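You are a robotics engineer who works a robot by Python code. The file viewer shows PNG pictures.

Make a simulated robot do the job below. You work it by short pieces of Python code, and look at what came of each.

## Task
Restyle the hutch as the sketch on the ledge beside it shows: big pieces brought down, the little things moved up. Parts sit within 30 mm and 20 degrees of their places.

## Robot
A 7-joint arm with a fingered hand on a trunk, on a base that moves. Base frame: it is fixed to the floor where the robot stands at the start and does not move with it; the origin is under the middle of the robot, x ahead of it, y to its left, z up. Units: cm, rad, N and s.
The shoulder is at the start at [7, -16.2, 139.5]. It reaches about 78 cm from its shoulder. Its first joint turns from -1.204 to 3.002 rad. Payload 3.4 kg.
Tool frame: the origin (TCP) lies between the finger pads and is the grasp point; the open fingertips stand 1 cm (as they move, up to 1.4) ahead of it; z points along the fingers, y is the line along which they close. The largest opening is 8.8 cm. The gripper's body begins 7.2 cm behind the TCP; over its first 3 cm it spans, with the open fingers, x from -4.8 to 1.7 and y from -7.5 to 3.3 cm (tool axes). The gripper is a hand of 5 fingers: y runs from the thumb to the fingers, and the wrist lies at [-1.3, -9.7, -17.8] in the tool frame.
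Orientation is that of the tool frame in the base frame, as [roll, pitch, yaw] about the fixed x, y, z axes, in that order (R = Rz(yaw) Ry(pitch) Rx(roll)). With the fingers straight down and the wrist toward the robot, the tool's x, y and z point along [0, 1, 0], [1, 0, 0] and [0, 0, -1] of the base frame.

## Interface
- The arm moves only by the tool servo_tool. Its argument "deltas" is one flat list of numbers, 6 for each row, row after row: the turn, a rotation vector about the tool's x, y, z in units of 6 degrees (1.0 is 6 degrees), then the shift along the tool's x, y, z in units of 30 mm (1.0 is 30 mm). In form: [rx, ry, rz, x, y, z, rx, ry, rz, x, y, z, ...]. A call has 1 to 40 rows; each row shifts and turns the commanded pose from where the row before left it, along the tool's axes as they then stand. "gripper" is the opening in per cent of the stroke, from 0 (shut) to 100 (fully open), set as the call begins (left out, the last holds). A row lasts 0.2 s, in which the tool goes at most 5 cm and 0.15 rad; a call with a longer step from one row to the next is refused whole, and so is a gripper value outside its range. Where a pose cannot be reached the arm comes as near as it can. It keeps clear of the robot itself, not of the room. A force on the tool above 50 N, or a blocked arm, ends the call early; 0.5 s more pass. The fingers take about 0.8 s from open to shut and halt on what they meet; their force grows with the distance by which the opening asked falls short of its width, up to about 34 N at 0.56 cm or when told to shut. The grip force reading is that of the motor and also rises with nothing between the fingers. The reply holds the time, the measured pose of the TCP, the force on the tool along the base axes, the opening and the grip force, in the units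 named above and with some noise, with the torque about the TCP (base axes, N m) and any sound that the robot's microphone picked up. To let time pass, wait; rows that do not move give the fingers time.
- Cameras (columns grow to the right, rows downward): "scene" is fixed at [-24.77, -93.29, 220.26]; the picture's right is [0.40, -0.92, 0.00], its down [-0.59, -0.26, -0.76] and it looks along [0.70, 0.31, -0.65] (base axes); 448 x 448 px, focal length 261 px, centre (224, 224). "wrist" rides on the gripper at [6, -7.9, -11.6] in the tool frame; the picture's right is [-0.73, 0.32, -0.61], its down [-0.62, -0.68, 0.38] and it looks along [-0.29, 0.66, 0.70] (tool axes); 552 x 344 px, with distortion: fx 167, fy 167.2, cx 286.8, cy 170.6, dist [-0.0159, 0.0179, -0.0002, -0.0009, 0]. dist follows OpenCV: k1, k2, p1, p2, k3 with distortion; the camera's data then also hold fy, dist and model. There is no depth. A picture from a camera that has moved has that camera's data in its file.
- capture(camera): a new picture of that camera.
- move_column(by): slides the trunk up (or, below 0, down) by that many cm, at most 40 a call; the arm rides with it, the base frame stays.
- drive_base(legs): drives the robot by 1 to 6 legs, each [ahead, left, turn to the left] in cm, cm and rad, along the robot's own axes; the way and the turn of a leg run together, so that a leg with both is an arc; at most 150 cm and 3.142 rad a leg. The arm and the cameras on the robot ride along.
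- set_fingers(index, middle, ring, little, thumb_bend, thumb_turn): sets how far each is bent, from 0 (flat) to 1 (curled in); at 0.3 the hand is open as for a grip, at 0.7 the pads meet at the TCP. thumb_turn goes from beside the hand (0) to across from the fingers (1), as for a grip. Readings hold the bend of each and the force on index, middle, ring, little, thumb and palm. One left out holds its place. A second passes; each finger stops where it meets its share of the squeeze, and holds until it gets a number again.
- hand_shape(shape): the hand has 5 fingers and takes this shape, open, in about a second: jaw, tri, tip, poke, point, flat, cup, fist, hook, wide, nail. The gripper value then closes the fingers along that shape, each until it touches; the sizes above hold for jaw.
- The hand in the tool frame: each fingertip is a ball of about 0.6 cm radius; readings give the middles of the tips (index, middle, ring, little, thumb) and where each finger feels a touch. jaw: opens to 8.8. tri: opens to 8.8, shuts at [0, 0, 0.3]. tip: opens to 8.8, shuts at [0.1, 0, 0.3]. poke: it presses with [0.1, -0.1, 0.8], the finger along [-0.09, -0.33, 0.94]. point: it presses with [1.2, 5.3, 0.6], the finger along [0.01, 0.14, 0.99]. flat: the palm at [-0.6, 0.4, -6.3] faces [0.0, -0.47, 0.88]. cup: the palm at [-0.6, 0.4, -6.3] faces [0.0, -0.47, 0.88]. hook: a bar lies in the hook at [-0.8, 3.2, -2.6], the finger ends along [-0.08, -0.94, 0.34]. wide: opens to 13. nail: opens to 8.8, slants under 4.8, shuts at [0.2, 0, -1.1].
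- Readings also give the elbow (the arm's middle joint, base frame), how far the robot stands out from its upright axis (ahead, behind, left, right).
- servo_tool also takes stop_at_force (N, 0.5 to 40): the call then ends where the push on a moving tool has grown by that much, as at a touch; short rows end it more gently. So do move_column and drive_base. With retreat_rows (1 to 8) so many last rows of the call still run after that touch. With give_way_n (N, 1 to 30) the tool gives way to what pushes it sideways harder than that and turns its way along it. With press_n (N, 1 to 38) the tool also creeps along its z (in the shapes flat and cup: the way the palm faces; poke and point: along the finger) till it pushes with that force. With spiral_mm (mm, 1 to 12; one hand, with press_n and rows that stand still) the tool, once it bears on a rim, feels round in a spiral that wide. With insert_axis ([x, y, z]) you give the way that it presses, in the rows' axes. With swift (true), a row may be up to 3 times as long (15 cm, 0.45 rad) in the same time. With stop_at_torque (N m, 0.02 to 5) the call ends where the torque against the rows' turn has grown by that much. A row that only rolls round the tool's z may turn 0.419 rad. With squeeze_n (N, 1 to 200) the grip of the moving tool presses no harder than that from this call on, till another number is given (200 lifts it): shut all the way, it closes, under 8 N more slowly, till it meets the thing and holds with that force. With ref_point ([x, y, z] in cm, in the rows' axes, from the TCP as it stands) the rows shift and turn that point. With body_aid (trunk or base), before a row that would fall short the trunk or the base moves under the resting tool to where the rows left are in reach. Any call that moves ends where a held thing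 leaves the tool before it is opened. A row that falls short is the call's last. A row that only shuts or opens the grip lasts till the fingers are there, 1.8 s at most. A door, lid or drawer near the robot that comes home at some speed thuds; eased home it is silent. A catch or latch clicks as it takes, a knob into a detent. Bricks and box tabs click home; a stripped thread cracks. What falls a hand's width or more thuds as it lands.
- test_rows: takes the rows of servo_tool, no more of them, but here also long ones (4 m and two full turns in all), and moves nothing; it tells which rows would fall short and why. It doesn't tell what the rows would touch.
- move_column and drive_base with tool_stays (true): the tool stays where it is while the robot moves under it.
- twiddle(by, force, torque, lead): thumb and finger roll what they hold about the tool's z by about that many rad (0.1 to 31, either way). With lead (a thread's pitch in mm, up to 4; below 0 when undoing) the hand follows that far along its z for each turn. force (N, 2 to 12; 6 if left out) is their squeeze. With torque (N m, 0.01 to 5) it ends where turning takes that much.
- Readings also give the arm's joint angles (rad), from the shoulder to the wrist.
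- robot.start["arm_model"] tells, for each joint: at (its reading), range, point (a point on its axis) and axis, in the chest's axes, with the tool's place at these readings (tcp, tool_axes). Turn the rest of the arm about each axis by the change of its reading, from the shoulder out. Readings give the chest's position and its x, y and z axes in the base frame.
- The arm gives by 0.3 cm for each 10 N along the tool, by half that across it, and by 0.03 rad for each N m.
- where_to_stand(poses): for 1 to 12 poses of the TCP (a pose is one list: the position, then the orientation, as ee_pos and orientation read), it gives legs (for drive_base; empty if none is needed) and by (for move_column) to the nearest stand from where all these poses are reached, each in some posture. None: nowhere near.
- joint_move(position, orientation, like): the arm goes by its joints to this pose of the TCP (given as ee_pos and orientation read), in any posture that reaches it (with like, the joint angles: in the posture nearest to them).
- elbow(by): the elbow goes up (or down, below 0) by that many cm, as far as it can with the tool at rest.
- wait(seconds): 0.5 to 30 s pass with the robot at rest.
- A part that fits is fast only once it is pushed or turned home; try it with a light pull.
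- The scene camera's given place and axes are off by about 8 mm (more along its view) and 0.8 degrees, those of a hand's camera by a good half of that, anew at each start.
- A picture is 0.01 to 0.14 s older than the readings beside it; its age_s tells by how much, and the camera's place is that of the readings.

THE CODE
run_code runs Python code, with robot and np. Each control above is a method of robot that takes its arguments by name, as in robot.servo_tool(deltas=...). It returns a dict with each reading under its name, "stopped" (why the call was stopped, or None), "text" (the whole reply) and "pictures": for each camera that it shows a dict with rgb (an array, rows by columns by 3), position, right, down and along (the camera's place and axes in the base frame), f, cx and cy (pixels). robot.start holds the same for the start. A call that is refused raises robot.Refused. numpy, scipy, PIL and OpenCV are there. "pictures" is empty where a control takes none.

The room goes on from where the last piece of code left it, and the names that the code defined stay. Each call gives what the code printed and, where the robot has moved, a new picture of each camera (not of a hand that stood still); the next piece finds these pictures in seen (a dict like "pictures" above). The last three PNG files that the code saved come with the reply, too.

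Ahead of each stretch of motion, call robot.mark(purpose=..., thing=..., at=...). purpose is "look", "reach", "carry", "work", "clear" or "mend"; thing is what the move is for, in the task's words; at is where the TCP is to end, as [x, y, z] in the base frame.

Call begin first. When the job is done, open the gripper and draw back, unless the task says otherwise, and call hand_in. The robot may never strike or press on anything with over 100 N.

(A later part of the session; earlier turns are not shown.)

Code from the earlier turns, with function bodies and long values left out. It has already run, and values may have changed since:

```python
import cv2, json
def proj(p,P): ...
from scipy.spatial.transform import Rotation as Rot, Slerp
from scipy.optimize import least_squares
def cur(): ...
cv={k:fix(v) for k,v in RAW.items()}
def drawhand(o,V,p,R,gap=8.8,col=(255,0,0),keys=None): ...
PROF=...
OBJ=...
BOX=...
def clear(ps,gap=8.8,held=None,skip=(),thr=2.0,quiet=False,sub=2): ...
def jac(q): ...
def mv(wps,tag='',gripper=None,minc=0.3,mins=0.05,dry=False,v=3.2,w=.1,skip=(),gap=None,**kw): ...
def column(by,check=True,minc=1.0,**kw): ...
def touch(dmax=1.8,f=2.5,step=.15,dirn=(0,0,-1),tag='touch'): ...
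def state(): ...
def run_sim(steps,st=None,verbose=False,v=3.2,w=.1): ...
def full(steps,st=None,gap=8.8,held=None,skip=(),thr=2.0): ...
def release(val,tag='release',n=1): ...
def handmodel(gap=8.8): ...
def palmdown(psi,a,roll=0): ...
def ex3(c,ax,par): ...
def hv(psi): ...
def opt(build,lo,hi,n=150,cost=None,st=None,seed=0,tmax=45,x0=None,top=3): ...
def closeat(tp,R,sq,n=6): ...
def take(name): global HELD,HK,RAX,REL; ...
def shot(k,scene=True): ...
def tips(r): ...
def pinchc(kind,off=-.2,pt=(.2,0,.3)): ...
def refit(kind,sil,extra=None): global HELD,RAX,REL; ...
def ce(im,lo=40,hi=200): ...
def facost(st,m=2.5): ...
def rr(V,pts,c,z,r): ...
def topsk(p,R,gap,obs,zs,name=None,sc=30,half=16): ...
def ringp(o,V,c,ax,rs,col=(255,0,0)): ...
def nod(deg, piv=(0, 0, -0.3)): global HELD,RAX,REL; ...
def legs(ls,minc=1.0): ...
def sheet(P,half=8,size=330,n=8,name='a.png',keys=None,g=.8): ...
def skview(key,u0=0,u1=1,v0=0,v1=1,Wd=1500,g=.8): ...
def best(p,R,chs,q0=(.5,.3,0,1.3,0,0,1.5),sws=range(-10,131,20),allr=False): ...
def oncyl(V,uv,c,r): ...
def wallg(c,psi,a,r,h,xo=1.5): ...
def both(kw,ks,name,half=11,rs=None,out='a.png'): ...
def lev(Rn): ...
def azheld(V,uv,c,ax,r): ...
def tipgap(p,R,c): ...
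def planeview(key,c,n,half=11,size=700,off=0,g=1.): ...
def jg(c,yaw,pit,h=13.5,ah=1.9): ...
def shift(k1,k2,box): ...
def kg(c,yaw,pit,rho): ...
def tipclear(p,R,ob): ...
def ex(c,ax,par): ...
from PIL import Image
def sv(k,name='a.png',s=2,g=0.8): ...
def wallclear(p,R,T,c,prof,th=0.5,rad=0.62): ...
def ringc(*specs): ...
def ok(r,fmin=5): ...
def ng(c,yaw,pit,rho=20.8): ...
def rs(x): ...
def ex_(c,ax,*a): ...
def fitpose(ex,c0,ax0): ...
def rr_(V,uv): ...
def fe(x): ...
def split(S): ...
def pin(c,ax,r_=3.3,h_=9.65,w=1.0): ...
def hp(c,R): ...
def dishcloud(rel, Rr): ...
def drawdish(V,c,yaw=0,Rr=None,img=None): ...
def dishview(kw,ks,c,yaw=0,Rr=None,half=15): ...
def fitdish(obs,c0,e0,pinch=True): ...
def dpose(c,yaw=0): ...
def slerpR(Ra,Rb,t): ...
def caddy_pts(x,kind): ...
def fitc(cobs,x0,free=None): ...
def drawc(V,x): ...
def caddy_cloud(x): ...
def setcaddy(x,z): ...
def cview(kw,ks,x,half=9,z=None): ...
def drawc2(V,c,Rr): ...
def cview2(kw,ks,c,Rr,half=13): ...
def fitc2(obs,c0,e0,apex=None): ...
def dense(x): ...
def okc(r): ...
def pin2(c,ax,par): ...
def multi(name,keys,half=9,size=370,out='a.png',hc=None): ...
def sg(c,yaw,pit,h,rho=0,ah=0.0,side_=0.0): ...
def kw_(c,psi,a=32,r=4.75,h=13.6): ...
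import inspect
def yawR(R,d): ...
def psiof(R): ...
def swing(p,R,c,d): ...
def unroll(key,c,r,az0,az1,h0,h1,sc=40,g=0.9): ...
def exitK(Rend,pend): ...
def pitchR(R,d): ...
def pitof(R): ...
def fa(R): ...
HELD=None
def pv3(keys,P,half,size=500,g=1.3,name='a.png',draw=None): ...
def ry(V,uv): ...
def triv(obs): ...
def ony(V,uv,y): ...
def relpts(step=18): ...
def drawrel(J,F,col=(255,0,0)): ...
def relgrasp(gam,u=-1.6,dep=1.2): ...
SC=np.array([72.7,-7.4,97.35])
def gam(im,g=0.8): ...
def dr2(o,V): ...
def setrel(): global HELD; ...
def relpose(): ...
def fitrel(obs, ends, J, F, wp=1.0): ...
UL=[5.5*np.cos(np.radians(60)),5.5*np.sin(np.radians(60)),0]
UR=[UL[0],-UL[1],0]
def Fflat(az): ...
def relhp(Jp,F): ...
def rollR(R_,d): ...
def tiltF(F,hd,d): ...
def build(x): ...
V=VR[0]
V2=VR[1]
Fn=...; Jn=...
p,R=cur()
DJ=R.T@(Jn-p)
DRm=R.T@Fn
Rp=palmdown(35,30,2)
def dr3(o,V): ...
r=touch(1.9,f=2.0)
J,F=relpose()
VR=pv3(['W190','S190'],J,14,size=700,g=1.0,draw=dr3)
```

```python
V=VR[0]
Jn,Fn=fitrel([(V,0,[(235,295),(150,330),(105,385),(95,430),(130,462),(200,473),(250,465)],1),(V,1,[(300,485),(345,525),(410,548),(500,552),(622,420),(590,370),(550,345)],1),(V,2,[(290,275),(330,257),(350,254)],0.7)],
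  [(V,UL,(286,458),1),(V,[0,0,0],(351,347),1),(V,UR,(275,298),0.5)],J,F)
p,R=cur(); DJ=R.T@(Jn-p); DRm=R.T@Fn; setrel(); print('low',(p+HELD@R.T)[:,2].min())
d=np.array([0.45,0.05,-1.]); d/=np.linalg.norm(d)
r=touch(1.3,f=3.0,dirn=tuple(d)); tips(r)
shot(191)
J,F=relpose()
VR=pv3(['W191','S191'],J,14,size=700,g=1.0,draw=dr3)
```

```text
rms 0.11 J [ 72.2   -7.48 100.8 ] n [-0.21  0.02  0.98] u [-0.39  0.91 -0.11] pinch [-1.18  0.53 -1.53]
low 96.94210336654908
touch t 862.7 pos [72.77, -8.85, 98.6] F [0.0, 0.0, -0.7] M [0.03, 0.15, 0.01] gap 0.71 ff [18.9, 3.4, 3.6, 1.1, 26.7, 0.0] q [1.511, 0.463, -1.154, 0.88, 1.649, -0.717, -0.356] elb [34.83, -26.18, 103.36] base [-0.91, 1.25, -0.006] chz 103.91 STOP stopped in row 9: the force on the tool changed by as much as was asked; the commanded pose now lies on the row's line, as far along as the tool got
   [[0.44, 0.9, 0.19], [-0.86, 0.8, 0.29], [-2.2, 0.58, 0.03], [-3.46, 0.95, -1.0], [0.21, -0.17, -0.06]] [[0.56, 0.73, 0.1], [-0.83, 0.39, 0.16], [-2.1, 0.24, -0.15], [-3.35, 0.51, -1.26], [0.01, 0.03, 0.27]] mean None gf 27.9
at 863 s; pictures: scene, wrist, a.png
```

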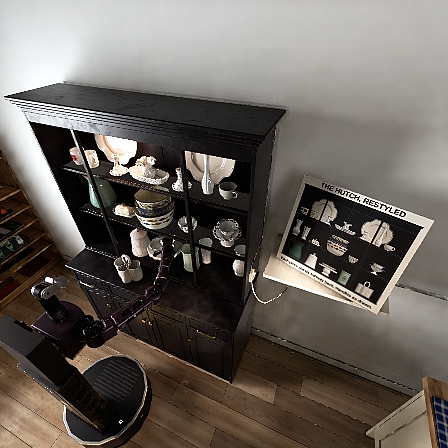

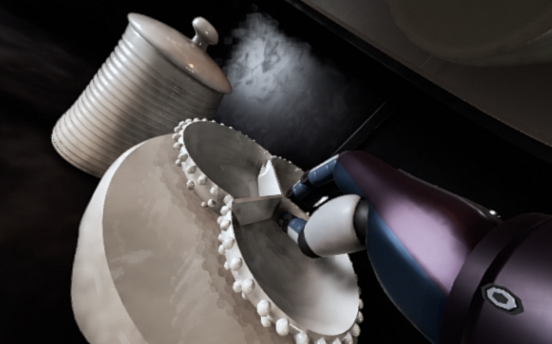

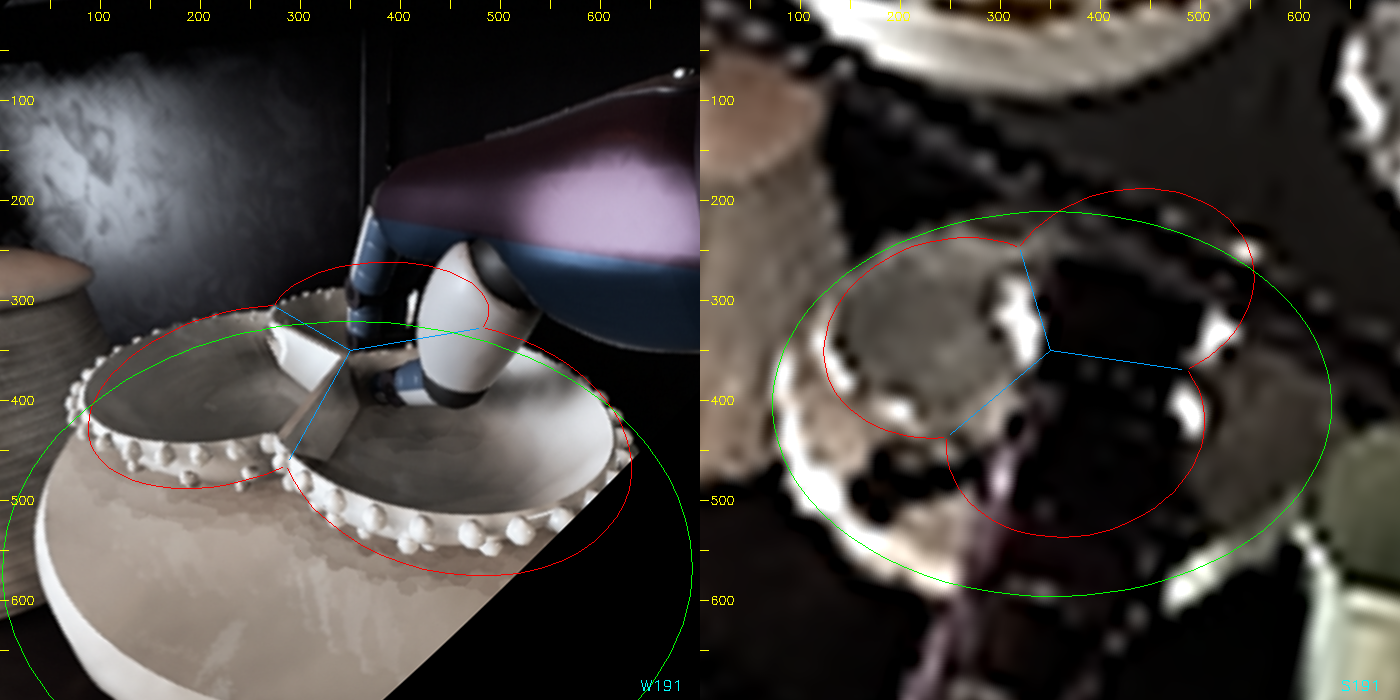

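```python
robot.mark(purpose='clear',thing='relish dish',at=[52,-14,112])
r=release(10); tips(r)
p,R=cur(); HELD=None
r=mv([(p+[0,0,1.0],R,0.35),(p+[-0.4,-0.2,3.2],R,0.8)],'lift out',gripper=19,gap=1.7,mins=0.0,minc=-0.5); tips(r)
shot(192)
J=np.array([72.7,-7.5,100.1]); F=Fflat(115)
VR=pv3(['W192','S192'],J,14,size=700,g=1.0,draw=dr3)
```

```text
release t 864.2 pos [72.69, -8.64, 98.51] F [0.6, -0.6, 2.1] M [0.01, 0.04, 0.04] gap 0.82 ff [4.7, 2.3, 1.5, 0.9, 9.2, 0.1] q [1.51, 0.459, -1.154, 0.878, 1.648, -0.712, -0.358] elb [34.68, -26.04, 103.28] base [-0.92, 1.25, -0.006] chz 103.88  
   [[0.44, 1.2, 0.31], [-0.86, 0.8, 0.29], [-2.26, 0.63, 0.02], [-3.68, 0.79, -0.98], [0.13, -0.31, -0.02]] [[0.61, 0.75, 0.09], [-0.82, 0.38, 0.12], [-2.22, 0.28, -0.13], [-3.38, 0.53, -1.23], [0.02, 0.03, 0.17]] mean [-0.14, -0.44, 0.27] gf 5.7
clear(8 rows): [(-0.3, 'o:stand', 'thumb', 0)]
  joints 0.26 {'lim': 0.66, 'j': 6.0, 'sig': 5.06, 'j2': 0.48, 'j6': -0.71, 'j4': 0.88, 'step': 0.03} step 0.03
lift out t 866.8 pos [72.55, -9.1, 101.79] F [-0.5, 0.5, 0.1] M [-0.01, 0.0, 0.01] gap 1.58 ff [0.1, 0.0, 0.1, 0.0, 0.0, 0.1] q [1.566, 0.457, -1.143, 0.873, 1.637, -0.766, -0.328] elb [34.43, -26.23, 104.76] base [-0.92, 1.25, -0.006] chz 103.87  
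   [[0.48, 1.47, 0.32], [-0.89, 1.36, 0.34], [-2.29, 1.51, -0.03], [-3.62, 1.55, -1.02], [-0.02, -1.54, 0.3]] None mean None gf 0.0
at 867 s; pictures: scene, wrist, a.png
```

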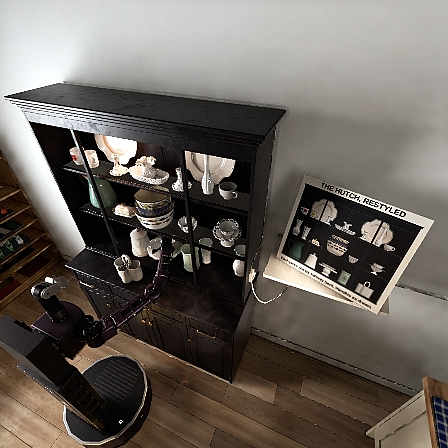

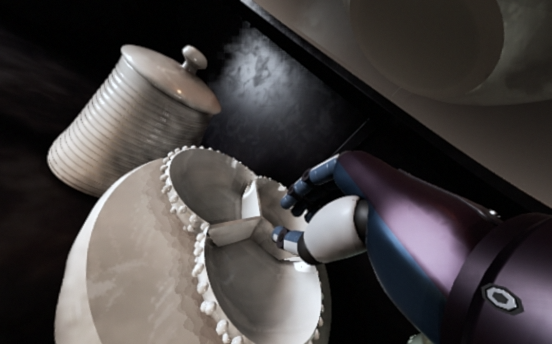

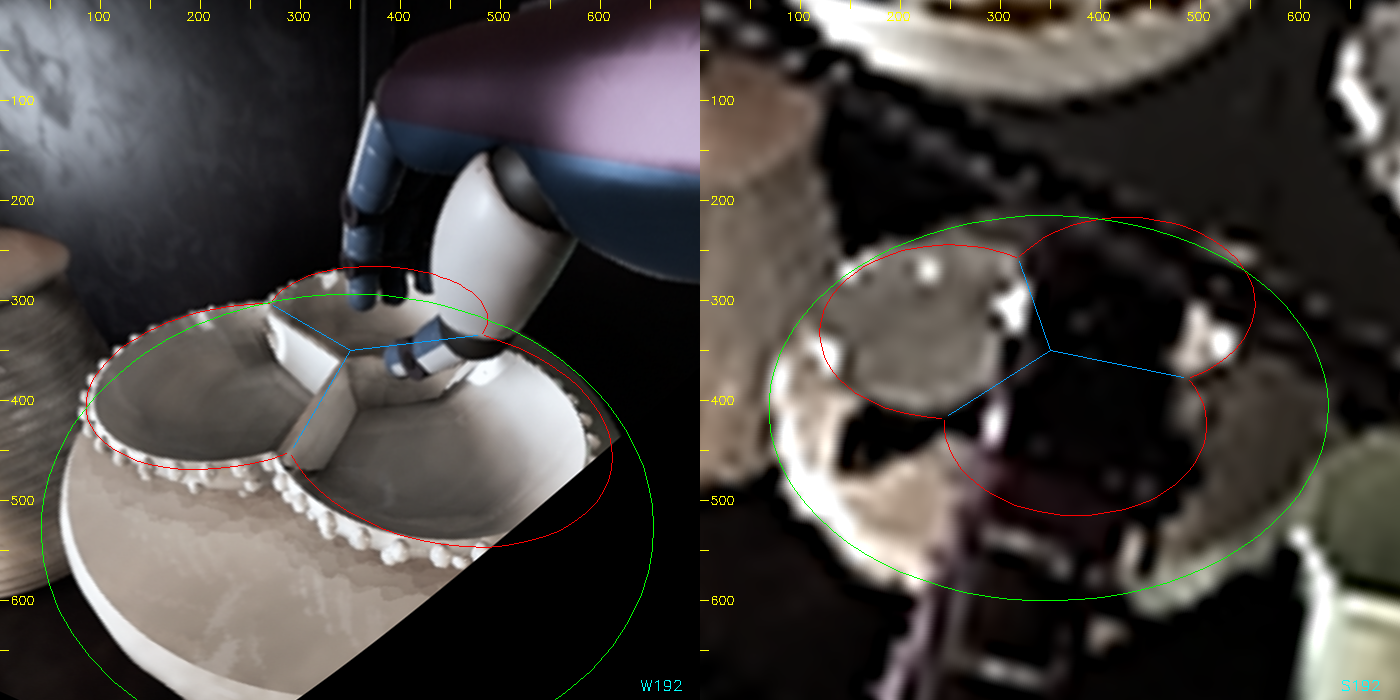

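```python
PROF['relflat']=[(0,6.5),(2.8,9.6)]; OBJ['relish']=('relflat',72.9,-7.35,97.35)
print(PROF['pitcher'],OBJ['pitcher'])
sheet(np.array([75.5,39,131.]),half=16,size=370,n=12,name='a.png',g=0.6)
```

```text
[(0, 6.8), (2, 7.8), (5, 8), (10, 7.2), (17, 5.3), (20, 5.4), (24.5, 6.9)] ('pitcher', np.float64(75.5), np.float64(37.9), 116.8)
['W42', 'W162', 'W44', 'W63', 'W172', 'W62', 'W43', 'W166', 'W45', 'W60', 'W187', 'W64', 'W61', 'W101', 'W65', 'W125', 'W138', 'W3', 'W2', 'W1', 'W97', 'W0', 'W118', 'W119', 'W120', 'S', 'S100', 'S101', 'S102', 'S103', 'S104', 'S105', 'S106', 'S107', 'S108', 'S109', 'S110', 'S111', 'S112', 'S113', 'S114', 'S115', 'S116', 'S117', 'S118', 'S119', 'S12', 'S120', 'S121', 'S122', 'S123', 'S124', 'S125', 'S126', 'S127', 'S128', 'S129', 'S130', 'S131', 'S132', 'S133', 'S134', 'S135', 'S136', 'S137', 'S138', 'S139', 'S140', 'S141', 'S142', 'S143', 'S144', 'S145', 'S146', 'S147', 'S148', 'S149', 'S150', 'S151', 'S152', 'S153', 'S154', 'S155', 'S156', 'S157', 'S158', 'S159', 'S16', 'S160', 'S161', 'S162', 'S163', 'S164', 'S165', 'S166', 'S167', 'S168', 'S169', 'S17', 'S170', 'S171', 'S172', 'S173', 'S174', 'S175', 'S176', 'S177', 'S178', 'S179', 'S18', 'S180', 'S181', 'S182', 'S183', 'S184', 'S185', 'S186', 'S187', 'S188', 'S189', 'S19', 'S190', 'S191', 'S192', 'S23', 'S24', 'S25', 'S27', 'S30', 'S31', 'S32', 'S33', 'S34', 'S35', 'S36', 'S37', 'S38', 'S40', 'S41', 'S42', 'S43', 'S45', 'S46', 'S47', 'S48', 'S49', 'S5', 'S50', 'S51', 'S52', 'S53', 'S54', 'S55', 'S56', 'S57', 'S58', 'S59', 'S60', 'S62', 'S63', 'S64', 'S66', 'S68', 'S69', 'S70', 'S71', 'S72', 'S74', 'S75', 'S76', 'S78', 'S79', 'S80', 'S81', 'S82', 'S83', 'S84', 'S85', 'S86', 'S88', 'S89', 'S90', 'S91', 'S92', 'S93', 'S94', 'S95', 'S96', 'S97', 'S98', 'S99']
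at 867 s; pictures: a.png
```

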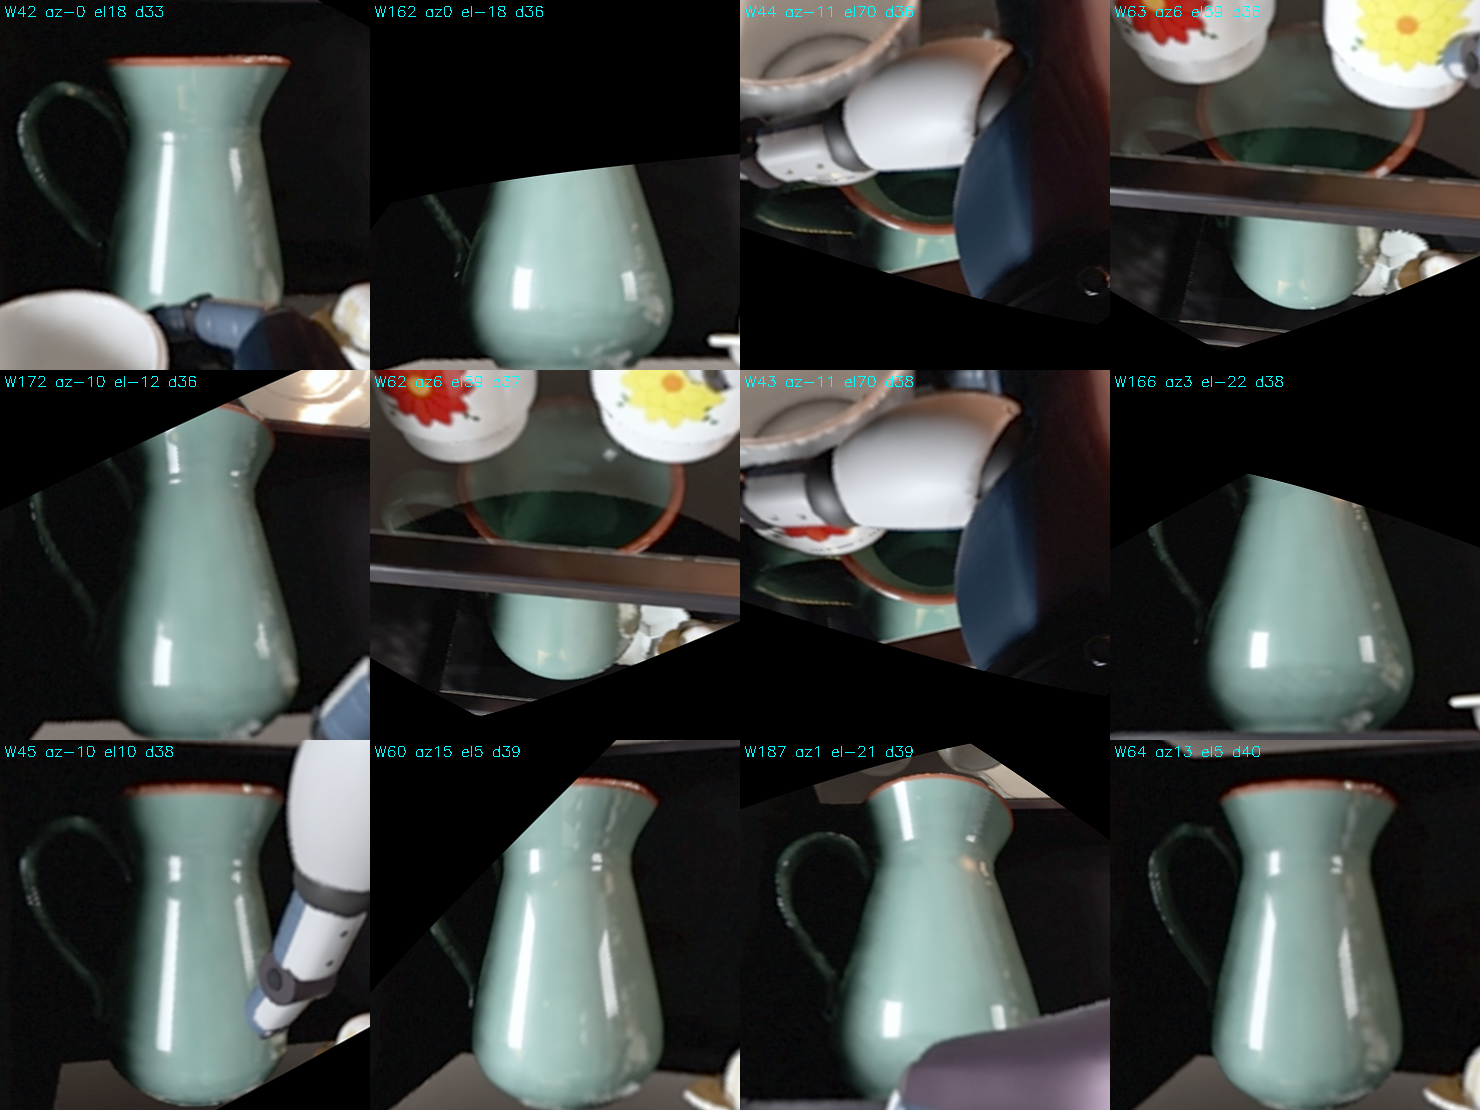

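```python
PROF['pitcher']=[(0,6.0),(1.5,7.4),(4.5,8.05),(9,7.4),(14,6.2),(18.3,5.2),(19.8,5.15),(22,5.7),(24.6,6.5)]
PC=np.array([75.5,37.9,116.8])
def drawrev(c,prof,ax=(0,0,1)):
    def f(o,V):
        t=np.linspace(0,2*np.pi,80); A=Rot.align_vectors([np.array(ax,float)],[[0,0,1.]])[0].as_matrix()
        for i,(h,r_) in enumerate(prof):
            if i in (0,len(prof)-1):
                uv=np.array(proj(V,c+np.c_[r_*np.cos(t),r_*np.sin(t),h+0*t]@A.T)); cv2.polylines(o,[np.round(uv[:,:2]).astype(np.int32)],True,(255,255,0),1)
        L=[];Rr_=[]
        for h,r_ in prof:
            uv=np.array(proj(V,c+np.c_[r_*np.cos(t),r_*np.sin(t),h+0*t]@A.T))[:,:2]; L.append(uv[uv[:,0].argmin()]);Rr_.append(uv[uv[:,0].argmax()])
        for Q_ in (L,Rr_): cv2.polylines(o,[np.round(Q_).astype(np.int32)],False,(255,0,0),1)
    return f
VP_=pv3(['W42','W64','W187'],PC+[0,1,14],16,size=500,g=0.55,draw=drawrev(PC,PROF['pitcher']))
Image.open('a.png').save('b.png')
VQ=pv3(['W62','W63','W45'],PC+[0,2,22],13,size=500,g=0.55,draw=drawrev(PC,PROF['pitcher']))
```

```text
at 867 s; pictures: b.png, a.png
```

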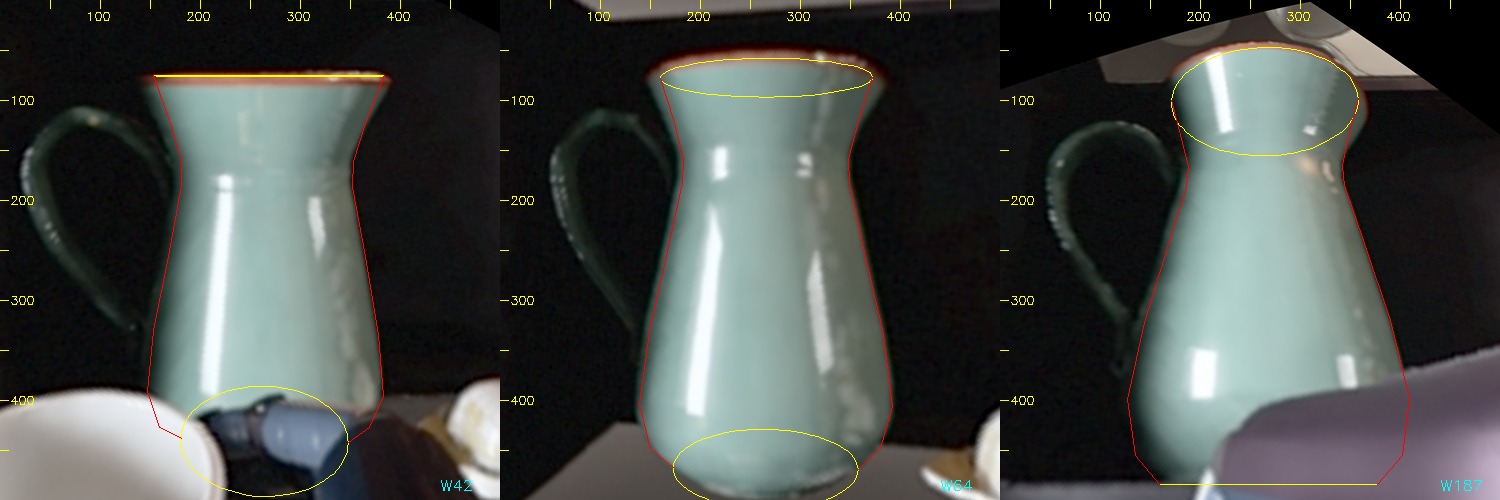

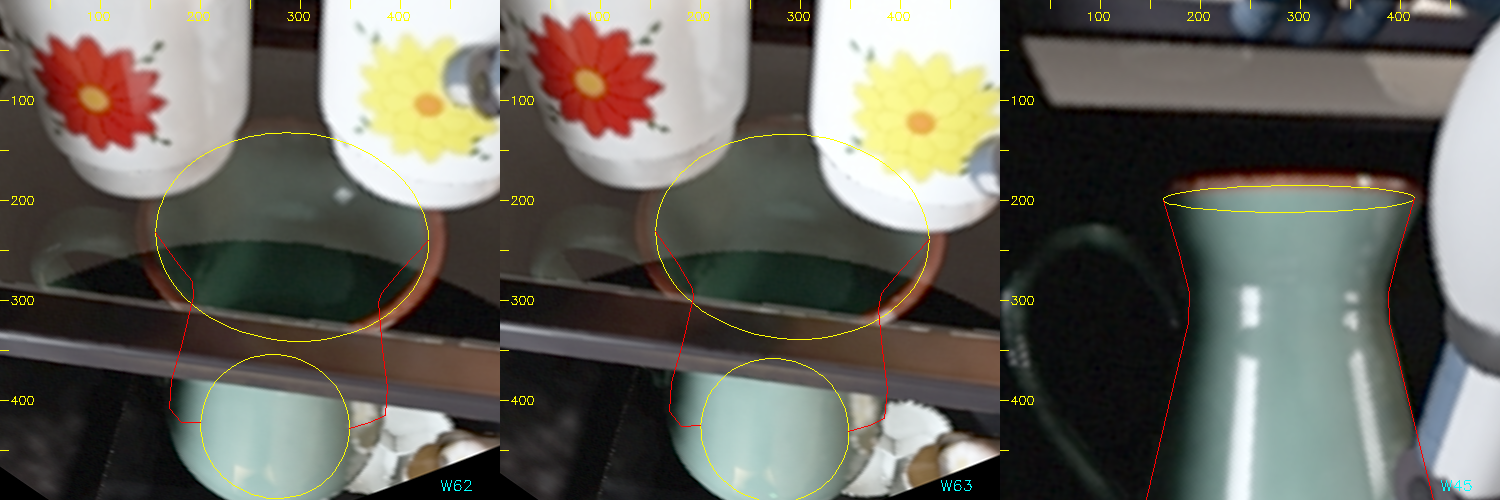

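```python
HS=np.array([0,1.5,4.5,9,14,18.3,19.8,22,24.6]); R0s=np.array([6.0,7.4,8.05,7.4,6.2,5.2,5.15,5.7,6.7])
silp=[(VP_[0],[(152,90),(165,125),(178,155),(178,190),(160,300),(146,385),(355,180),(366,240),(384,380)]),
 (VP_[1],[(152,85),(165,120),(178,155),(178,180),(150,300),(137,400),(150,455),(350,165),(378,300),(392,400),(380,455)]),
 (VP_[2],[(175,125),(187,165),(150,310),(128,400),(343,175),(395,340)]),
 (VQ[0],[(165,390),(190,460),(340,470)]),(VQ[1],[(163,390),(200,472),(345,470)]),(VQ[2],[(170,230),(188,310),(145,495),(390,310)])]
rimp=[(VQ[0],[(137,230),(160,290),(365,333),(290,118)]),(VQ[1],[(136,230),(160,290),(385,322),(290,118)]),(VP_[0],[(145,78),(260,73)]),(VP_[1],[(146,75),(200,53),(265,48)]),(VP_[2],[(170,85),(215,50),(265,42)]),(VQ[2],[(160,190),(290,172)])]
def fp(x):
    c=x[:2]; hr=x[2]; rs=x[3:]; hs=HS.copy(); hs[-1]=hr; r=[]
    for V,uvs in silp:
        for uv in uvs:
            o,d=ry(V,uv); t=np.linspace(10,60,1001); P=o+t[:,None]*d; h=P[:,2]-116.8
            m=(h>0)&(h<hr); 
            r.append(np.min(np.hypot(P[m,0]-c[0],P[m,1]-c[1])-np.interp(h[m],hs,rs)) if m.any() else 0)
    t=np.linspace(0,2*np.pi,721); C=np.c_[c[0]+rs[-1]*np.cos(t),c[1]+rs[-1]*np.sin(t),116.8+hr+0*t]
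    for V,uvs in rimp:
        for uv in uvs:
            o,d=ry(V,uv); D=C-o; r.append(np.min(np.linalg.norm(D-np.outer(D@d,d),axis=1)))
    return np.r_[r,0.25*(rs-R0s)]
s=least_squares(fp,np.r_[75,38,24.7,R0s],diff_step=1e-3); print(s.x,np.sqrt(np.mean(s.fun**2)))
PC=np.r_[s.x[:2],116.8]; PROF['pitcher']=[(float(h),float(r_)) for h,r_ in zip(np.r_[HS[:-1],s.x[2]],s.x[3:])]
OBJ['pitcher']=('pitcher',PC[0],PC[1],116.8)
P,e=triv([(VP_[0],(22,185)),(VP_[1],(52,185)),(VP_[2],(48,185)),(VQ[2],(8,340))]); print('handle outer',P,e,np.degrees(np.arctan2(P[1]-PC[1],P[0]-PC[0])))
P,e=triv([(VP_[0],(85,112)),(VP_[1],(110,113)),(VP_[2],(110,125)),(VQ[2],(100,230)),(VQ[0],(80,215))]); print('handle top',P,e,np.degrees(np.arctan2(P[1]-PC[1],P[0]-PC[0])))
VP2=pv3(['W42','W64','W62'],PC+[0,1,16],16,size=500,g=0.55,draw=drawrev(PC,PROF['pitcher']))
```

```text
[75.76 37.99 24.82  6.    7.41  7.86  7.61  6.41  5.39  5.22  5.86  7.16] 0.23179495401108047
handle outer [ 74.07  51.96 134.89] [0.52, 0.07, 0.05, 0.53] 96.89496007207391
handle top [ 75.22  48.32 139.77] [0.42, 0.11, 0.32, 0.78, 0.58] 93.02791611551622
at 867 s; pictures: a.png
```

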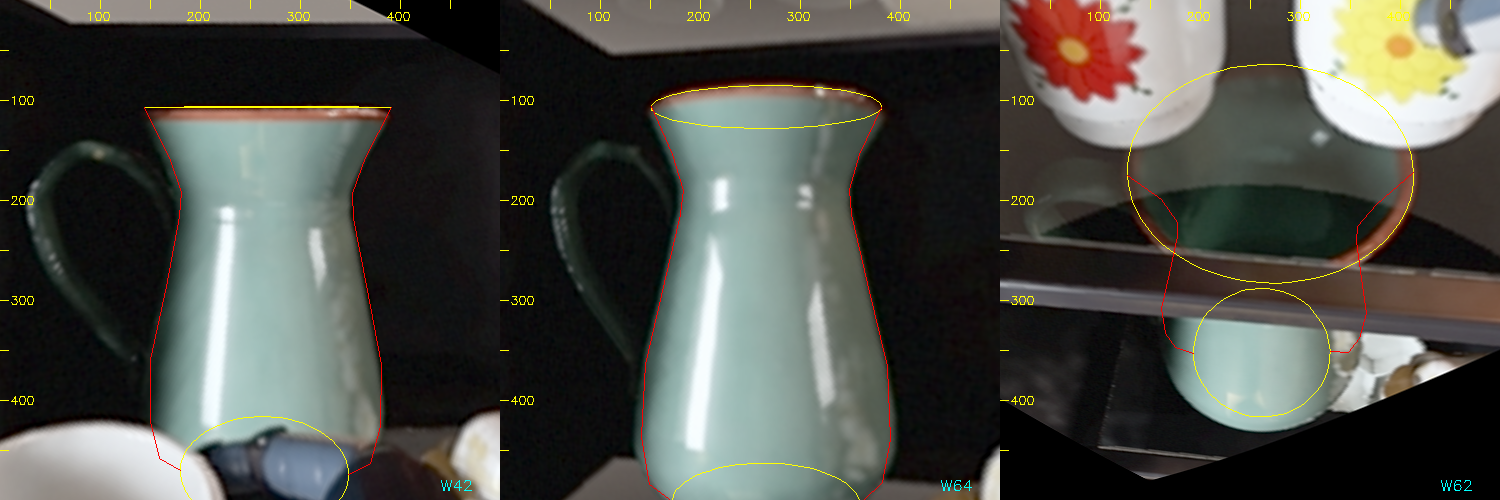

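```python
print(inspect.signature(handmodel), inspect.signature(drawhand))
for gp_ in (0.7,8.8):
    H_=handmodel(gp_)
    try:
        P_,r_,n_=H_
        print(gp_,len(P_))
        for a_,b_,c_ in zip(P_,r_,n_):
            if c_!='fing' or a_[0]>0: print(np.round(a_,1),round(float(b_),2),c_,end='; ')
        print()
    except Exception as e: print(type(H_),len(H_),e); print(H_[:3])
def toolplane(key,x0,sc=40):
    V=cv[key]
    # tool pose from camera pose
    Cc=np.stack([V['right'],V['down'],V['along']],1); W=cv['W192']; p_,R_=cur()
    Cw=np.stack([W['right'],W['down'],W['along']],1)
    Rk=Cc@Cw.T@R_; pk=np.array(V['position'])+Cc@Cw.T@(p_-np.array(W['position']))
    ys=np.arange(8,-8,-1/sc); zs=np.arange(-11,2,1/sc); Z,Y=np.meshgrid(zs,ys)
    P=pk+np.stack([x0+0*Y,Y,Z],-1)@Rk.T
    uv=np.array(proj(V,P.reshape(-1,3))).reshape(P.shape[0],P.shape[1],-1)[...,:2].astype(np.float32)
    im=cv2.remap(gam(V['rgb'],0.55),uv[...,0],uv[...,1],cv2.INTER_CUBIC)
    for y in range(-8,9,2): cv2.line(im,(0,int((8-y)*sc)),(im.shape[1],int((8-y)*sc)),(0,150,0),1); cv2.putText(im,str(y),(2,int((8-y)*sc)-2),0,0.4,(255,255,0),1)
    for z in range(-10,3,2): cv2.line(im,(int((z+11)*sc),0),(int((z+11)*sc),im.shape[0]),(0,150,0),1); cv2.putText(im,str(z),(int((z+11)*sc)+2,12),0,0.4,(255,255,0),1)
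    return im
Image.fromarray(np.hstack([toolplane('W188',0.9),toolplane('W173',0.9),toolplane('W171',0.9)])).save('a.png')
```

```text
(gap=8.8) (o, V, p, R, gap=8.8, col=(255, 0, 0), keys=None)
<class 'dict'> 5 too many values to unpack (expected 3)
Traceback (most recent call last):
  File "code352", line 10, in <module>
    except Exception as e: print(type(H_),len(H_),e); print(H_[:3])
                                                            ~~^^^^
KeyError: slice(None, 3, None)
at 867 s; pictures: none, as the robot has not moved
```

```python
H_=handmodel(0.7)
for k_,v_ in H_.items():
    v_=np.array(v_); print(k_,v_.shape)
    if k_ in('fing',): v_=v_[v_[:,0]>0]
    print(np.round(v_[:40],1).tolist())
def toolplane(key,x0,sc=38):
    V=cv[key]
    Cc=np.stack([V['right'],V['down'],V['along']],1); W=cv['W192']; p_,R_=cur()
    Cw=np.stack([W['right'],W['down'],W['along']],1)
    Rk=Cc@Cw.T@R_; pk=np.array(V['position'])+Cc@Cw.T@(p_-np.array(W['position']))
    ys=np.arange(8,-8,-1/sc); zs=np.arange(-11,2,1/sc); Z,Y=np.meshgrid(zs,ys)
    P=pk+np.stack([x0+0*Y,Y,Z],-1)@Rk.T
    uv=np.array(proj(V,P.reshape(-1,3))).reshape(P.shape[0],P.shape[1],-1)[...,:2].astype(np.float32)
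    im=cv2.remap(gam(V['rgb'],0.55),uv[...,0],uv[...,1],cv2.INTER_CUBIC)
    for y in range(-8,9,2): cv2.line(im,(0,int((8-y)*sc)),(im.shape[1],int((8-y)*sc)),(0,150,0),1); cv2.putText(im,str(y),(2,int((8-y)*sc)-2),0,0.4,(255,255,0),1)
    for z in range(-10,3,2): cv2.line(im,(int((z+11)*sc),0),(int((z+11)*sc),im.shape[0]),(0,150,0),1); cv2.putText(im,str(z),(int((z+11)*sc)+2,12),0,0.4,(255,255,0),1)
    return im
Image.fromarray(np.hstack([toolplane('W188',0.9),toolplane('W158',0.9),toolplane('W171',0.9)])).save('a.png')
```

```text
fing (48, 4)
[[0.8, 2.5, -6.1, 0.8], [0.8, 2.5, -5.5, 0.8], [0.8, 2.6, -4.8, 0.8], [0.7, 2.6, -4.2, 0.8], [0.7, 2.7, -3.6, 0.8], [0.7, 2.7, -2.9, 0.7], [0.7, 2.7, -2.3, 0.7], [0.6, 2.4, -1.8, 0.7], [0.5, 2.0, -1.3, 0.7], [0.5, 1.7, -0.7, 0.6], [0.5, 1.3, -0.2, 0.6], [0.5, 1.0, 0.3, 0.6]]
thumb (14, 4)
[[0.0, -1.8, -7.3, 1.5], [0.0, -2.0, -6.5, 1.5], [0.0, -2.2, -5.7, 1.5], [0.0, -2.2, -5.7, 1.5], [0.0, -2.6, -4.8, 1.2], [0.0, -3.0, -3.9, 1.0], [0.0, -3.0, -3.9, 0.9], [0.0, -2.7, -3.2, 0.9], [0.0, -2.5, -2.6, 0.8], [0.0, -2.3, -2.0, 0.8], [0.0, -2.0, -1.4, 0.7], [0.0, -1.7, -0.8, 0.7], [0.0, -1.3, -0.3, 0.6], [0.0, -1.0, 0.3, 0.6]]
palm (30, 4)
[[0.3, 2.0, -6.9, 1.3], [0.3, 1.3, -7.3, 1.4], [0.3, 0.5, -7.7, 1.5], [0.3, -0.2, -8.2, 1.5], [0.3, -1.0, -8.6, 1.6], [0.3, -1.8, -9.0, 1.7], [0.3, -2.5, -9.4, 1.8], [0.3, -3.3, -9.8, 1.8], [0.3, -4.0, -10.2, 1.9], [0.3, -4.8, -10.6, 2.0], [-1.5, 2.0, -6.9, 1.3], [-1.5, 1.3, -7.3, 1.4], [-1.5, 0.5, -7.7, 1.5], [-1.5, -0.2, -8.2, 1.5], [-1.5, -1.0, -8.6, 1.6], [-1.5, -1.8, -9.0, 1.7], [-1.5, -2.5, -9.4, 1.8], [-1.5, -3.3, -9.8, 1.8], [-1.5, -4.0, -10.2, 1.9], [-1.5, -4.8, -10.6, 2.0], [-3.3, 2.0, -6.9, 1.3], [-3.3, 1.3, -7.3, 1.4], [-3.3, 0.5, -7.7, 1.5], [-3.3, -0.2, -8.2, 1.5], [-3.3, -1.0, -8.6, 1.6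], [-3.3, -1.8, -9.0, 1.7], [-3.3, -2.5, -9.4, 1.8], [-3.3, -3.3, -9.8, 1.8], [-3.3, -4.0, -10.2, 1.9], [-3.3, -4.8, -10.6, 2.0]]
wrist (10, 4)
[[-1.3, -4.9, -11.4, 3.3], [-1.3, -5.4, -12.1, 3.4], [-1.3, -6.0, -12.8, 3.5], [-1.3, -6.5, -13.5, 3.6], [-1.3, -7.0, -14.2, 3.7], [-1.3, -7.6, -14.9, 3.7], [-1.3, -8.1, -15.7, 3.8], [-1.3, -8.6, -16.4, 3.9], [-1.3, -9.2, -17.1, 4.0], [-1.3, -9.7, -17.8, 4.1]]
cam (10, 4)
[[6.7, -8.4, -12.6, 1.6], [6.5, -7.0, -12.0, 1.6], [6.4, -8.4, -12.6, 0.8], [5.6, -8.2, -12.7, 0.8], [4.9, -8.0, -12.9, 0.8], [4.1, -7.8, -13.0, 0.8], [3.3, -7.6, -13.1, 0.8], [2.5, -7.4, -13.2, 0.8], [1.8, -7.2, -13.4, 0.8], [1.0, -7.0, -13.5, 0.8]]
at 867 s; pictures: a.png
```

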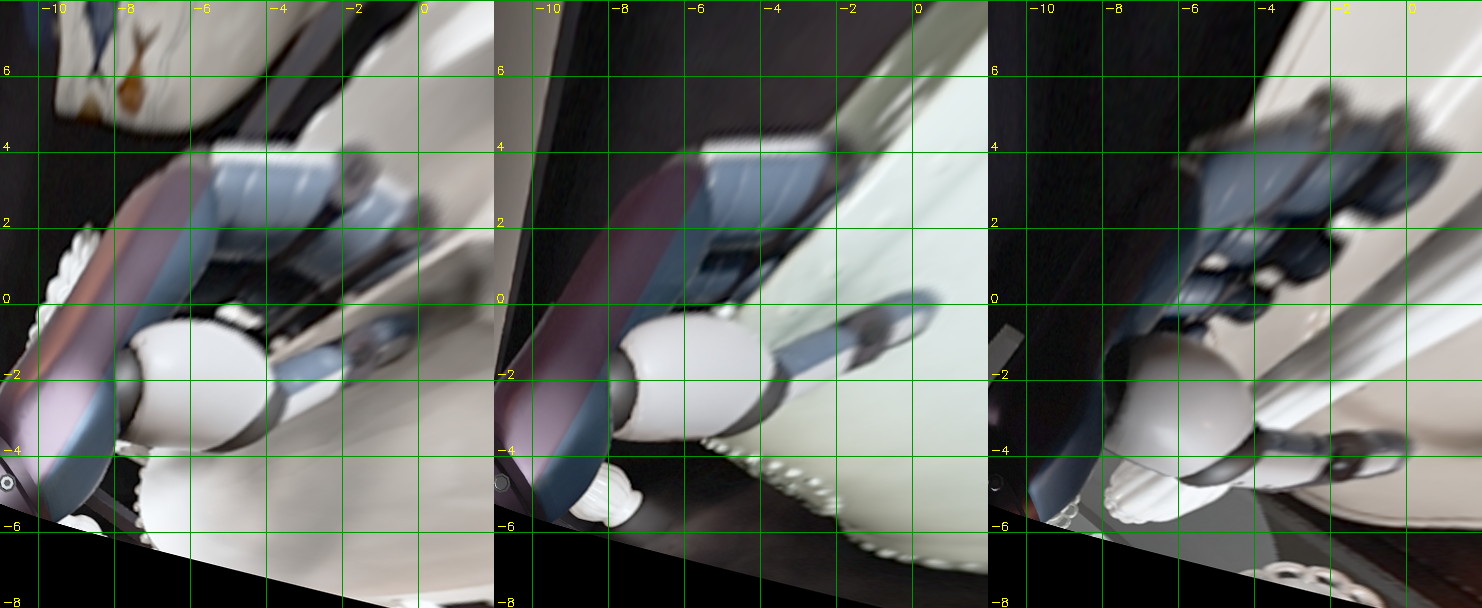

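```python
BOX['top']=(64.8,92,-66,53,147.0,147.9); BOX['toprail']=(64.8,67.3,-66,53,145.8,147.9)
BOX['phandle']=(73,76.5,44,52.1,125,140.5)
p,R=cur()
TP=np.array([72.6,36.2,86.2])
def pg_(c,psi,a,h=21.4,r_=5.25,xo=1.6): return wallg(np.array(c,float),psi,a,r_,h,xo)
def build(x):
    psi,dy,dz,dx,ez,dz2,ey=x
    g,Rg=pg_(PC,psi,56); R66=palmdown(psi,66); t,Rt=pg_(TP,psi,56)
    S=[('arm',[(p+[-6,-3,1],R),(np.array([58,-14,106.]),slerpR(R,R66,0.3)),(np.array([51,ey,ez]),R66)]),('base',(0,0,dz)),('base',(dx,dy,0)),
       ('arm',[(g+[-12,0,0.4],R66),(g+[-1,0,0.4],R66),(g,Rg),(g+[-3,-0.5,0.6],Rg),(g+[-12,-1.8,2],Rg),(g+[-21,-1.8,2],Rg)]),('base',(0,0,dz2)),
       ('arm',[(t+[-12,0,2],Rt),(t,Rt)])]
    return S
res=opt(build,[-12,48,26,-3,104,-34,-24],[12,68,40,3,116,-28,-10],n=500,tmax=50,cost=lambda x,s:0.005*abs(x[0])+0.004*abs(x[3])+0.02*abs(x[5]+30.6))
```

```text
0.077 [ -0.5  59.5  29.2  -0.1 111.6 -30.6 -22.4] 0.08 {'lim': 0.1, 'j': 4.0, 'sig': 5.21, 'j2': 1.31, 'j6': -0.69, 'j4': 0.87, 'step': 0.25} [ 1.43  0.9  -1.12  1.68  0.23 -0.8   1.13]
0.073 [ -0.3  58.3  28.1  -0.  110.6 -30.9 -24. ] 0.08 {'lim': 0.11, 'j': 4.0, 'sig': 5.21, 'j2': 1.37, 'j6': -0.69, 'j4': 0.87, 'step': 0.25} [ 1.45  0.87 -1.1   1.68  0.25 -0.84  1.1 ]
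0.071 [ -0.5  57.5  26.   -0.8 113.6 -30.8 -24. ] 0.08 {'lim': 0.15, 'j': 6.0, 'sig': 5.21, 'j2': 1.35, 'j6': -0.69, 'j4': 0.87, 'step': 0.25} [ 1.51  0.82 -1.11  1.63  0.29 -0.85  1.06]
500 tries
at 867 s; pictures: none, as the robot has not moved
```

```python
x=[0,59,29,0,111.5,-30.6,-21]
S=build(x)
full(S[:3],gap=1.7)
sc,st2=run_sim(S[:3],state())
full([('arm',S[3][1][:2])],st=st2,gap=8.8,skip=('o:pitcher',),thr=3)
g,Rg=pg_(PC,0,56); print(g)
clear([(g,Rg),(g+[0,0,0.01],Rg)],gap=0.7,skip=('o:pitcher',),thr=3)
clear([(g,Rg),(g+[0,0,0.01],Rg)],gap=3.9,skip=('o:pitcher',),thr=3)
def pitclear(p_,R_,gap,c=None):
    c=PC if c is None else c
    hs,rs=np.array(PROF['pitcher']).T; hh=np.linspace(10,hs[-1]-0.25,150); W=np.c_[np.interp(hh,hs,rs)-0.28,hh]
    out={}
    for k_,v_ in handmodel(gap).items():
        v_=np.array(v_); P=p_+v_[:,:3]@R_.T-c; Q=np.c_[np.hypot(P[:,0],P[:,1]),P[:,2]]
        D=np.linalg.norm(Q[:,None]-W[None],axis=2).min(1)-0.28-v_[:,3]; i=D.argmin(); out[k_]=(round(float(D[i]),2),np.round(v_[i,:3],1).tolist())
    return {k_:out[k_] for k_ in('fing','thumb','palm')}
R66=palmdown(0,66)
for dx in (-7,-5,-4,-3,-2,-1,0): print(dx,pitclear(g+[dx,0,0.4],R66,8.8))
for gp_,a in ((8.8,60),(6,58),(3.9,56),(2,56),(0.8,56),(0.8,50),(0.8,45)): print(gp_,a,pitclear(g,palmdown(0,a),gp_))
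```

```text
arm {'lim': 0.11, 'j': 4.0, 'sig': 5.21, 'j2': 1.26, 'j6': -0.69, 'j4': 0.87, 'step': 0.26} err 0 step 0.26 end [ 1.25  1.26 -0.94  2.4   0.07 -1.09  1.36] sw 75
score 0.07 {'lim': 0.11, 'j': 4.0, 'sig': 5.21, 'j2': 1.26, 'j6': -0.69, 'j4': 0.87, 'step': 0.26}
clear(13 rows): [(0.3, 'o:relish', 'thumb', 0), (1.7, 'mid', 'wrist', 0)]
clear(11 rows): []
clear(21 rows): []
forearm: []
 arm {'lim': 0.11, 'j': 4.0, 'sig': 9.39, 'j2': 1.26, 'j6': -0.72, 'j4': 1.61, 'step': 0.15} err 0 step 0.15 end [ 1.32  0.8  -1.04  1.61 -0.11 -0.72  1.29] sw 68
score 0.11 {'lim': 0.11, 'j': 4.0, 'sig': 9.39, 'j2': 1.26, 'j6': -0.72, 'j4': 1.61, 'step': 0.15}
clear(8 rows): [(0.7, 'toprail', 'fing', 5.5), (1.9, 'top', 'fing', 7)]
forearm: []
[ 70.51  39.59 138.2 ]
clear(2 rows): [(0.8, 'toprail', 'palm', 1), (2.0, 'top', 'palm', 1)]
clear(2 rows): [(0.8, 'toprail', 'palm', 1), (2.0, 'top', 'palm', 1)]
-7 {'fing': (2.83, [-0.9, 5.0, 0.2]), 'thumb': (7.79, [0.0, -5.0, 0.1]), 'palm': (9.55, [-1.5, 2.0, -6.9])}
-5 {'fing': (1.27, [-0.9, 5.0, 0.2]), 'thumb': (5.86, [0.0, -5.0, 0.1]), 'palm': (7.58, [-1.5, 2.0, -6.9])}
-4 {'fing': (0.86, [-0.9, 5.0, 0.2]), 'thumb': (4.9, [0.0, -5.0, 0.1]), 'palm': (6.61, [-1.5, 2.0, -6.9])}
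-3 {'fing': (0.87, [0.5, 5.0, 0.2]), 'thumb': (3.93, [0.0, -5.0, 0.1]), 'palm': (5.64, [-1.5, 2.0, -6.9])}
-2 {'fing': (1.21, [0.5, 5.0, -0.4]), 'thumb': (2.97, [0.0, -5.0, 0.1]), 'palm': (4.68, [-1.5, 2.0, -6.9])}
-1 {'fing': (1.48, [0.6, 4.9, -1.7]), 'thumb': (2.02, [0.0, -5.0, 0.1]), 'palm': (3.73, [-1.5, 2.0, -6.9])}
0 {'fing': (1.55, [0.7, 4.3, -3.5]), 'thumb': (1.06, [0.0, -5.0, 0.1]), 'palm': (2.81, [-1.5, 2.0, -6.9])}
8.8 60 {'fing': (1.21, [0.7, 3.9, -4.0]), 'thumb': (1.47, [0.0, -5.0, 0.1]), 'palm': (2.42, [-1.5, 2.0, -6.9])}
6 58 {'fing': (0.74, [0.7, 3.7, -3.3]), 'thumb': (1.11, [0.0, -3.6, 0.2]), 'palm': (2.35, [-1.5, 2.0, -6.9])}
3.9 56 {'fing': (0.17, [-3.6, 3.0, -2.4]), 'thumb': (0.8, [0.0, -2.6, 0.2]), 'palm': (2.29, [-1.5, 2.0, -6.9])}
2 56 {'fing': (-0.51, [-3.6, 2.2, -2.3]), 'thumb': (0.26, [0.0, -1.6, 0.2]), 'palm': (2.29, [-1.5, 2.0, -6.9])}
0.8 56 {'fing': (-0.86, [-3.6, 1.3, -1.7]), 'thumb': (-0.22, [0.0, -1.0, 0.3]), 'palm': (2.29, [-1.5, 2.0, -6.9])}
0.8 50 {'fing': (-0.76, [-3.6, 1.0, -1.2]), 'thumb': (-0.13, [0.0, -1.0, 0.3]), 'palm': (2.16, [-1.5, 2.0, -6.9])}
0.8 45 {'fing': (-0.63, [-3.6, 1.0, -1.2]), 'thumb': (-0.07, [0.0, -1.0, 0.3]), 'palm': (2.1, [-1.5, 2.0, -6.9])}
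at 867 s; pictures: none, as the robot has not moved
```

```python
W_=[(p+[-2.5,-1.5,1.0],R,1.5),(p+[-8,-4,2.2],slerpR(R,R66,0.1)),(np.array([58,-15,106.5]),slerpR(R,R66,0.4)),(np.array([51,-21,111.5]),R66)]
r=mv(W_,'exit relish',gap=1.7,mins=0.0)
shot(193)
robot.mark(purpose='reach',thing='green pitcher',at=[float(v) for v in g])
r=column(29)
r=legs([(0,59)])
shot(194)
r=mv([(g+[-9.5,0,0.5],R66)],'pre pitcher',gripper=100,gap=8.8,mins=0.0)
shot(195)
J=np.array([72.9,-7.35,100.1]); F=Fflat(115)
VR=pv3(['W193','S194'],J,14,size=600,g=1.0,draw=dr3,name='b.png')
def dr4(o,V):
    drawrev(PC,PROF['pitcher'])(o,V)
    for x_,z_,col in ((64.8,145.8,(0,255,0)),(67.3,145.8,(0,160,255)),(64.8,147.8,(0,255,0))):
        uv=np.array(proj(V,np.array([[x_,y_,z_] for y_ in np.linspace(26,52,10)]))); cv2.polylines(o,[np.round(uv[:,:2]).astype(np.int32)],False,col,1)
VP_=pv3(['W194','W195'],PC+[-4,1,21],14,size=750,g=0.55,draw=dr4)
```

```text
clear(14 rows): [(0.3, 'o:relish', 'thumb', 0), (1.4, 'mid', 'wrist', 0)]
  joints 0.09 {'lim': 0.11, 'j': 4.0, 'sig': 5.21, 'j2': 1.26, 'j6': -0.67, 'j4': 0.87, 'step': 0.24} step 0.24
exit relish t 870.7 pos [50.92, -20.88, 111.23] F [-1.0, 1.1, 0.4] M [0.04, 0.04, -0.01] gap 1.58 ff [0.0, 0.0, 0.0, 0.0, 0.0, 0.0] q [1.229, 1.236, -0.92, 2.402, 0.056, -1.107, 1.34] elb [18.17, -43.28, 101.27] base [-0.92, 1.25, -0.006] chz 103.99  
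clear(16 rows): []
column t 874.9 pos [50.92, -20.83, 140.07] F [-0.9, -0.9, 0.2] M [-0.02, 0.01, -0.01] gap 1.58 ff [0.0, 0.0, 0.1, 0.0, 0.0, 0.0] q [1.246, 1.237, -0.939, 2.402, 0.058, -1.11, 1.346] elb [18.01, -43.37, 130.42] base [-0.92, 1.25, -0.006] chz 132.74  
clear(31 rows): []
drive t 878.7 pos [51.14, 36.83, 140.2] F [0.1, 0.3, 0.4] M [0.02, 0.03, 0.0] gap 1.58 ff [0.1, 0.1, 0.0, 0.0, 0.1, 0.1] q [1.248, 1.237, -0.939, 2.402, 0.059, -1.108, 1.346] elb [17.86, 15.5, 130.38] base [0.06, 60.11, -0.026] chz 132.73  
clear(6 rows): []
  joints 0.11 {'lim': 0.11, 'j': 4.0, 'sig': 9.31, 'j2': 1.28, 'j6': -0.95, 'j4': 2.05, 'step': 0.1} step 0.1
pre pitcher t 880.4 pos [61.15, 39.61, 138.59] F [-0.9, -0.2, 0.0] M [0.0, 0.02, 0.01] gap 7.99 ff [0.0, 0.0, 0.0, 0.0, 0.0, 0.0] q [1.257, 0.946, -1.004, 2.028, -0.058, -0.956, 1.286] elb [25.0, 19.97, 128.3] base [0.06, 60.11, -0.026] chz 132.82
at 881 s; pictures: scene, wrist, b.png, a.png
```

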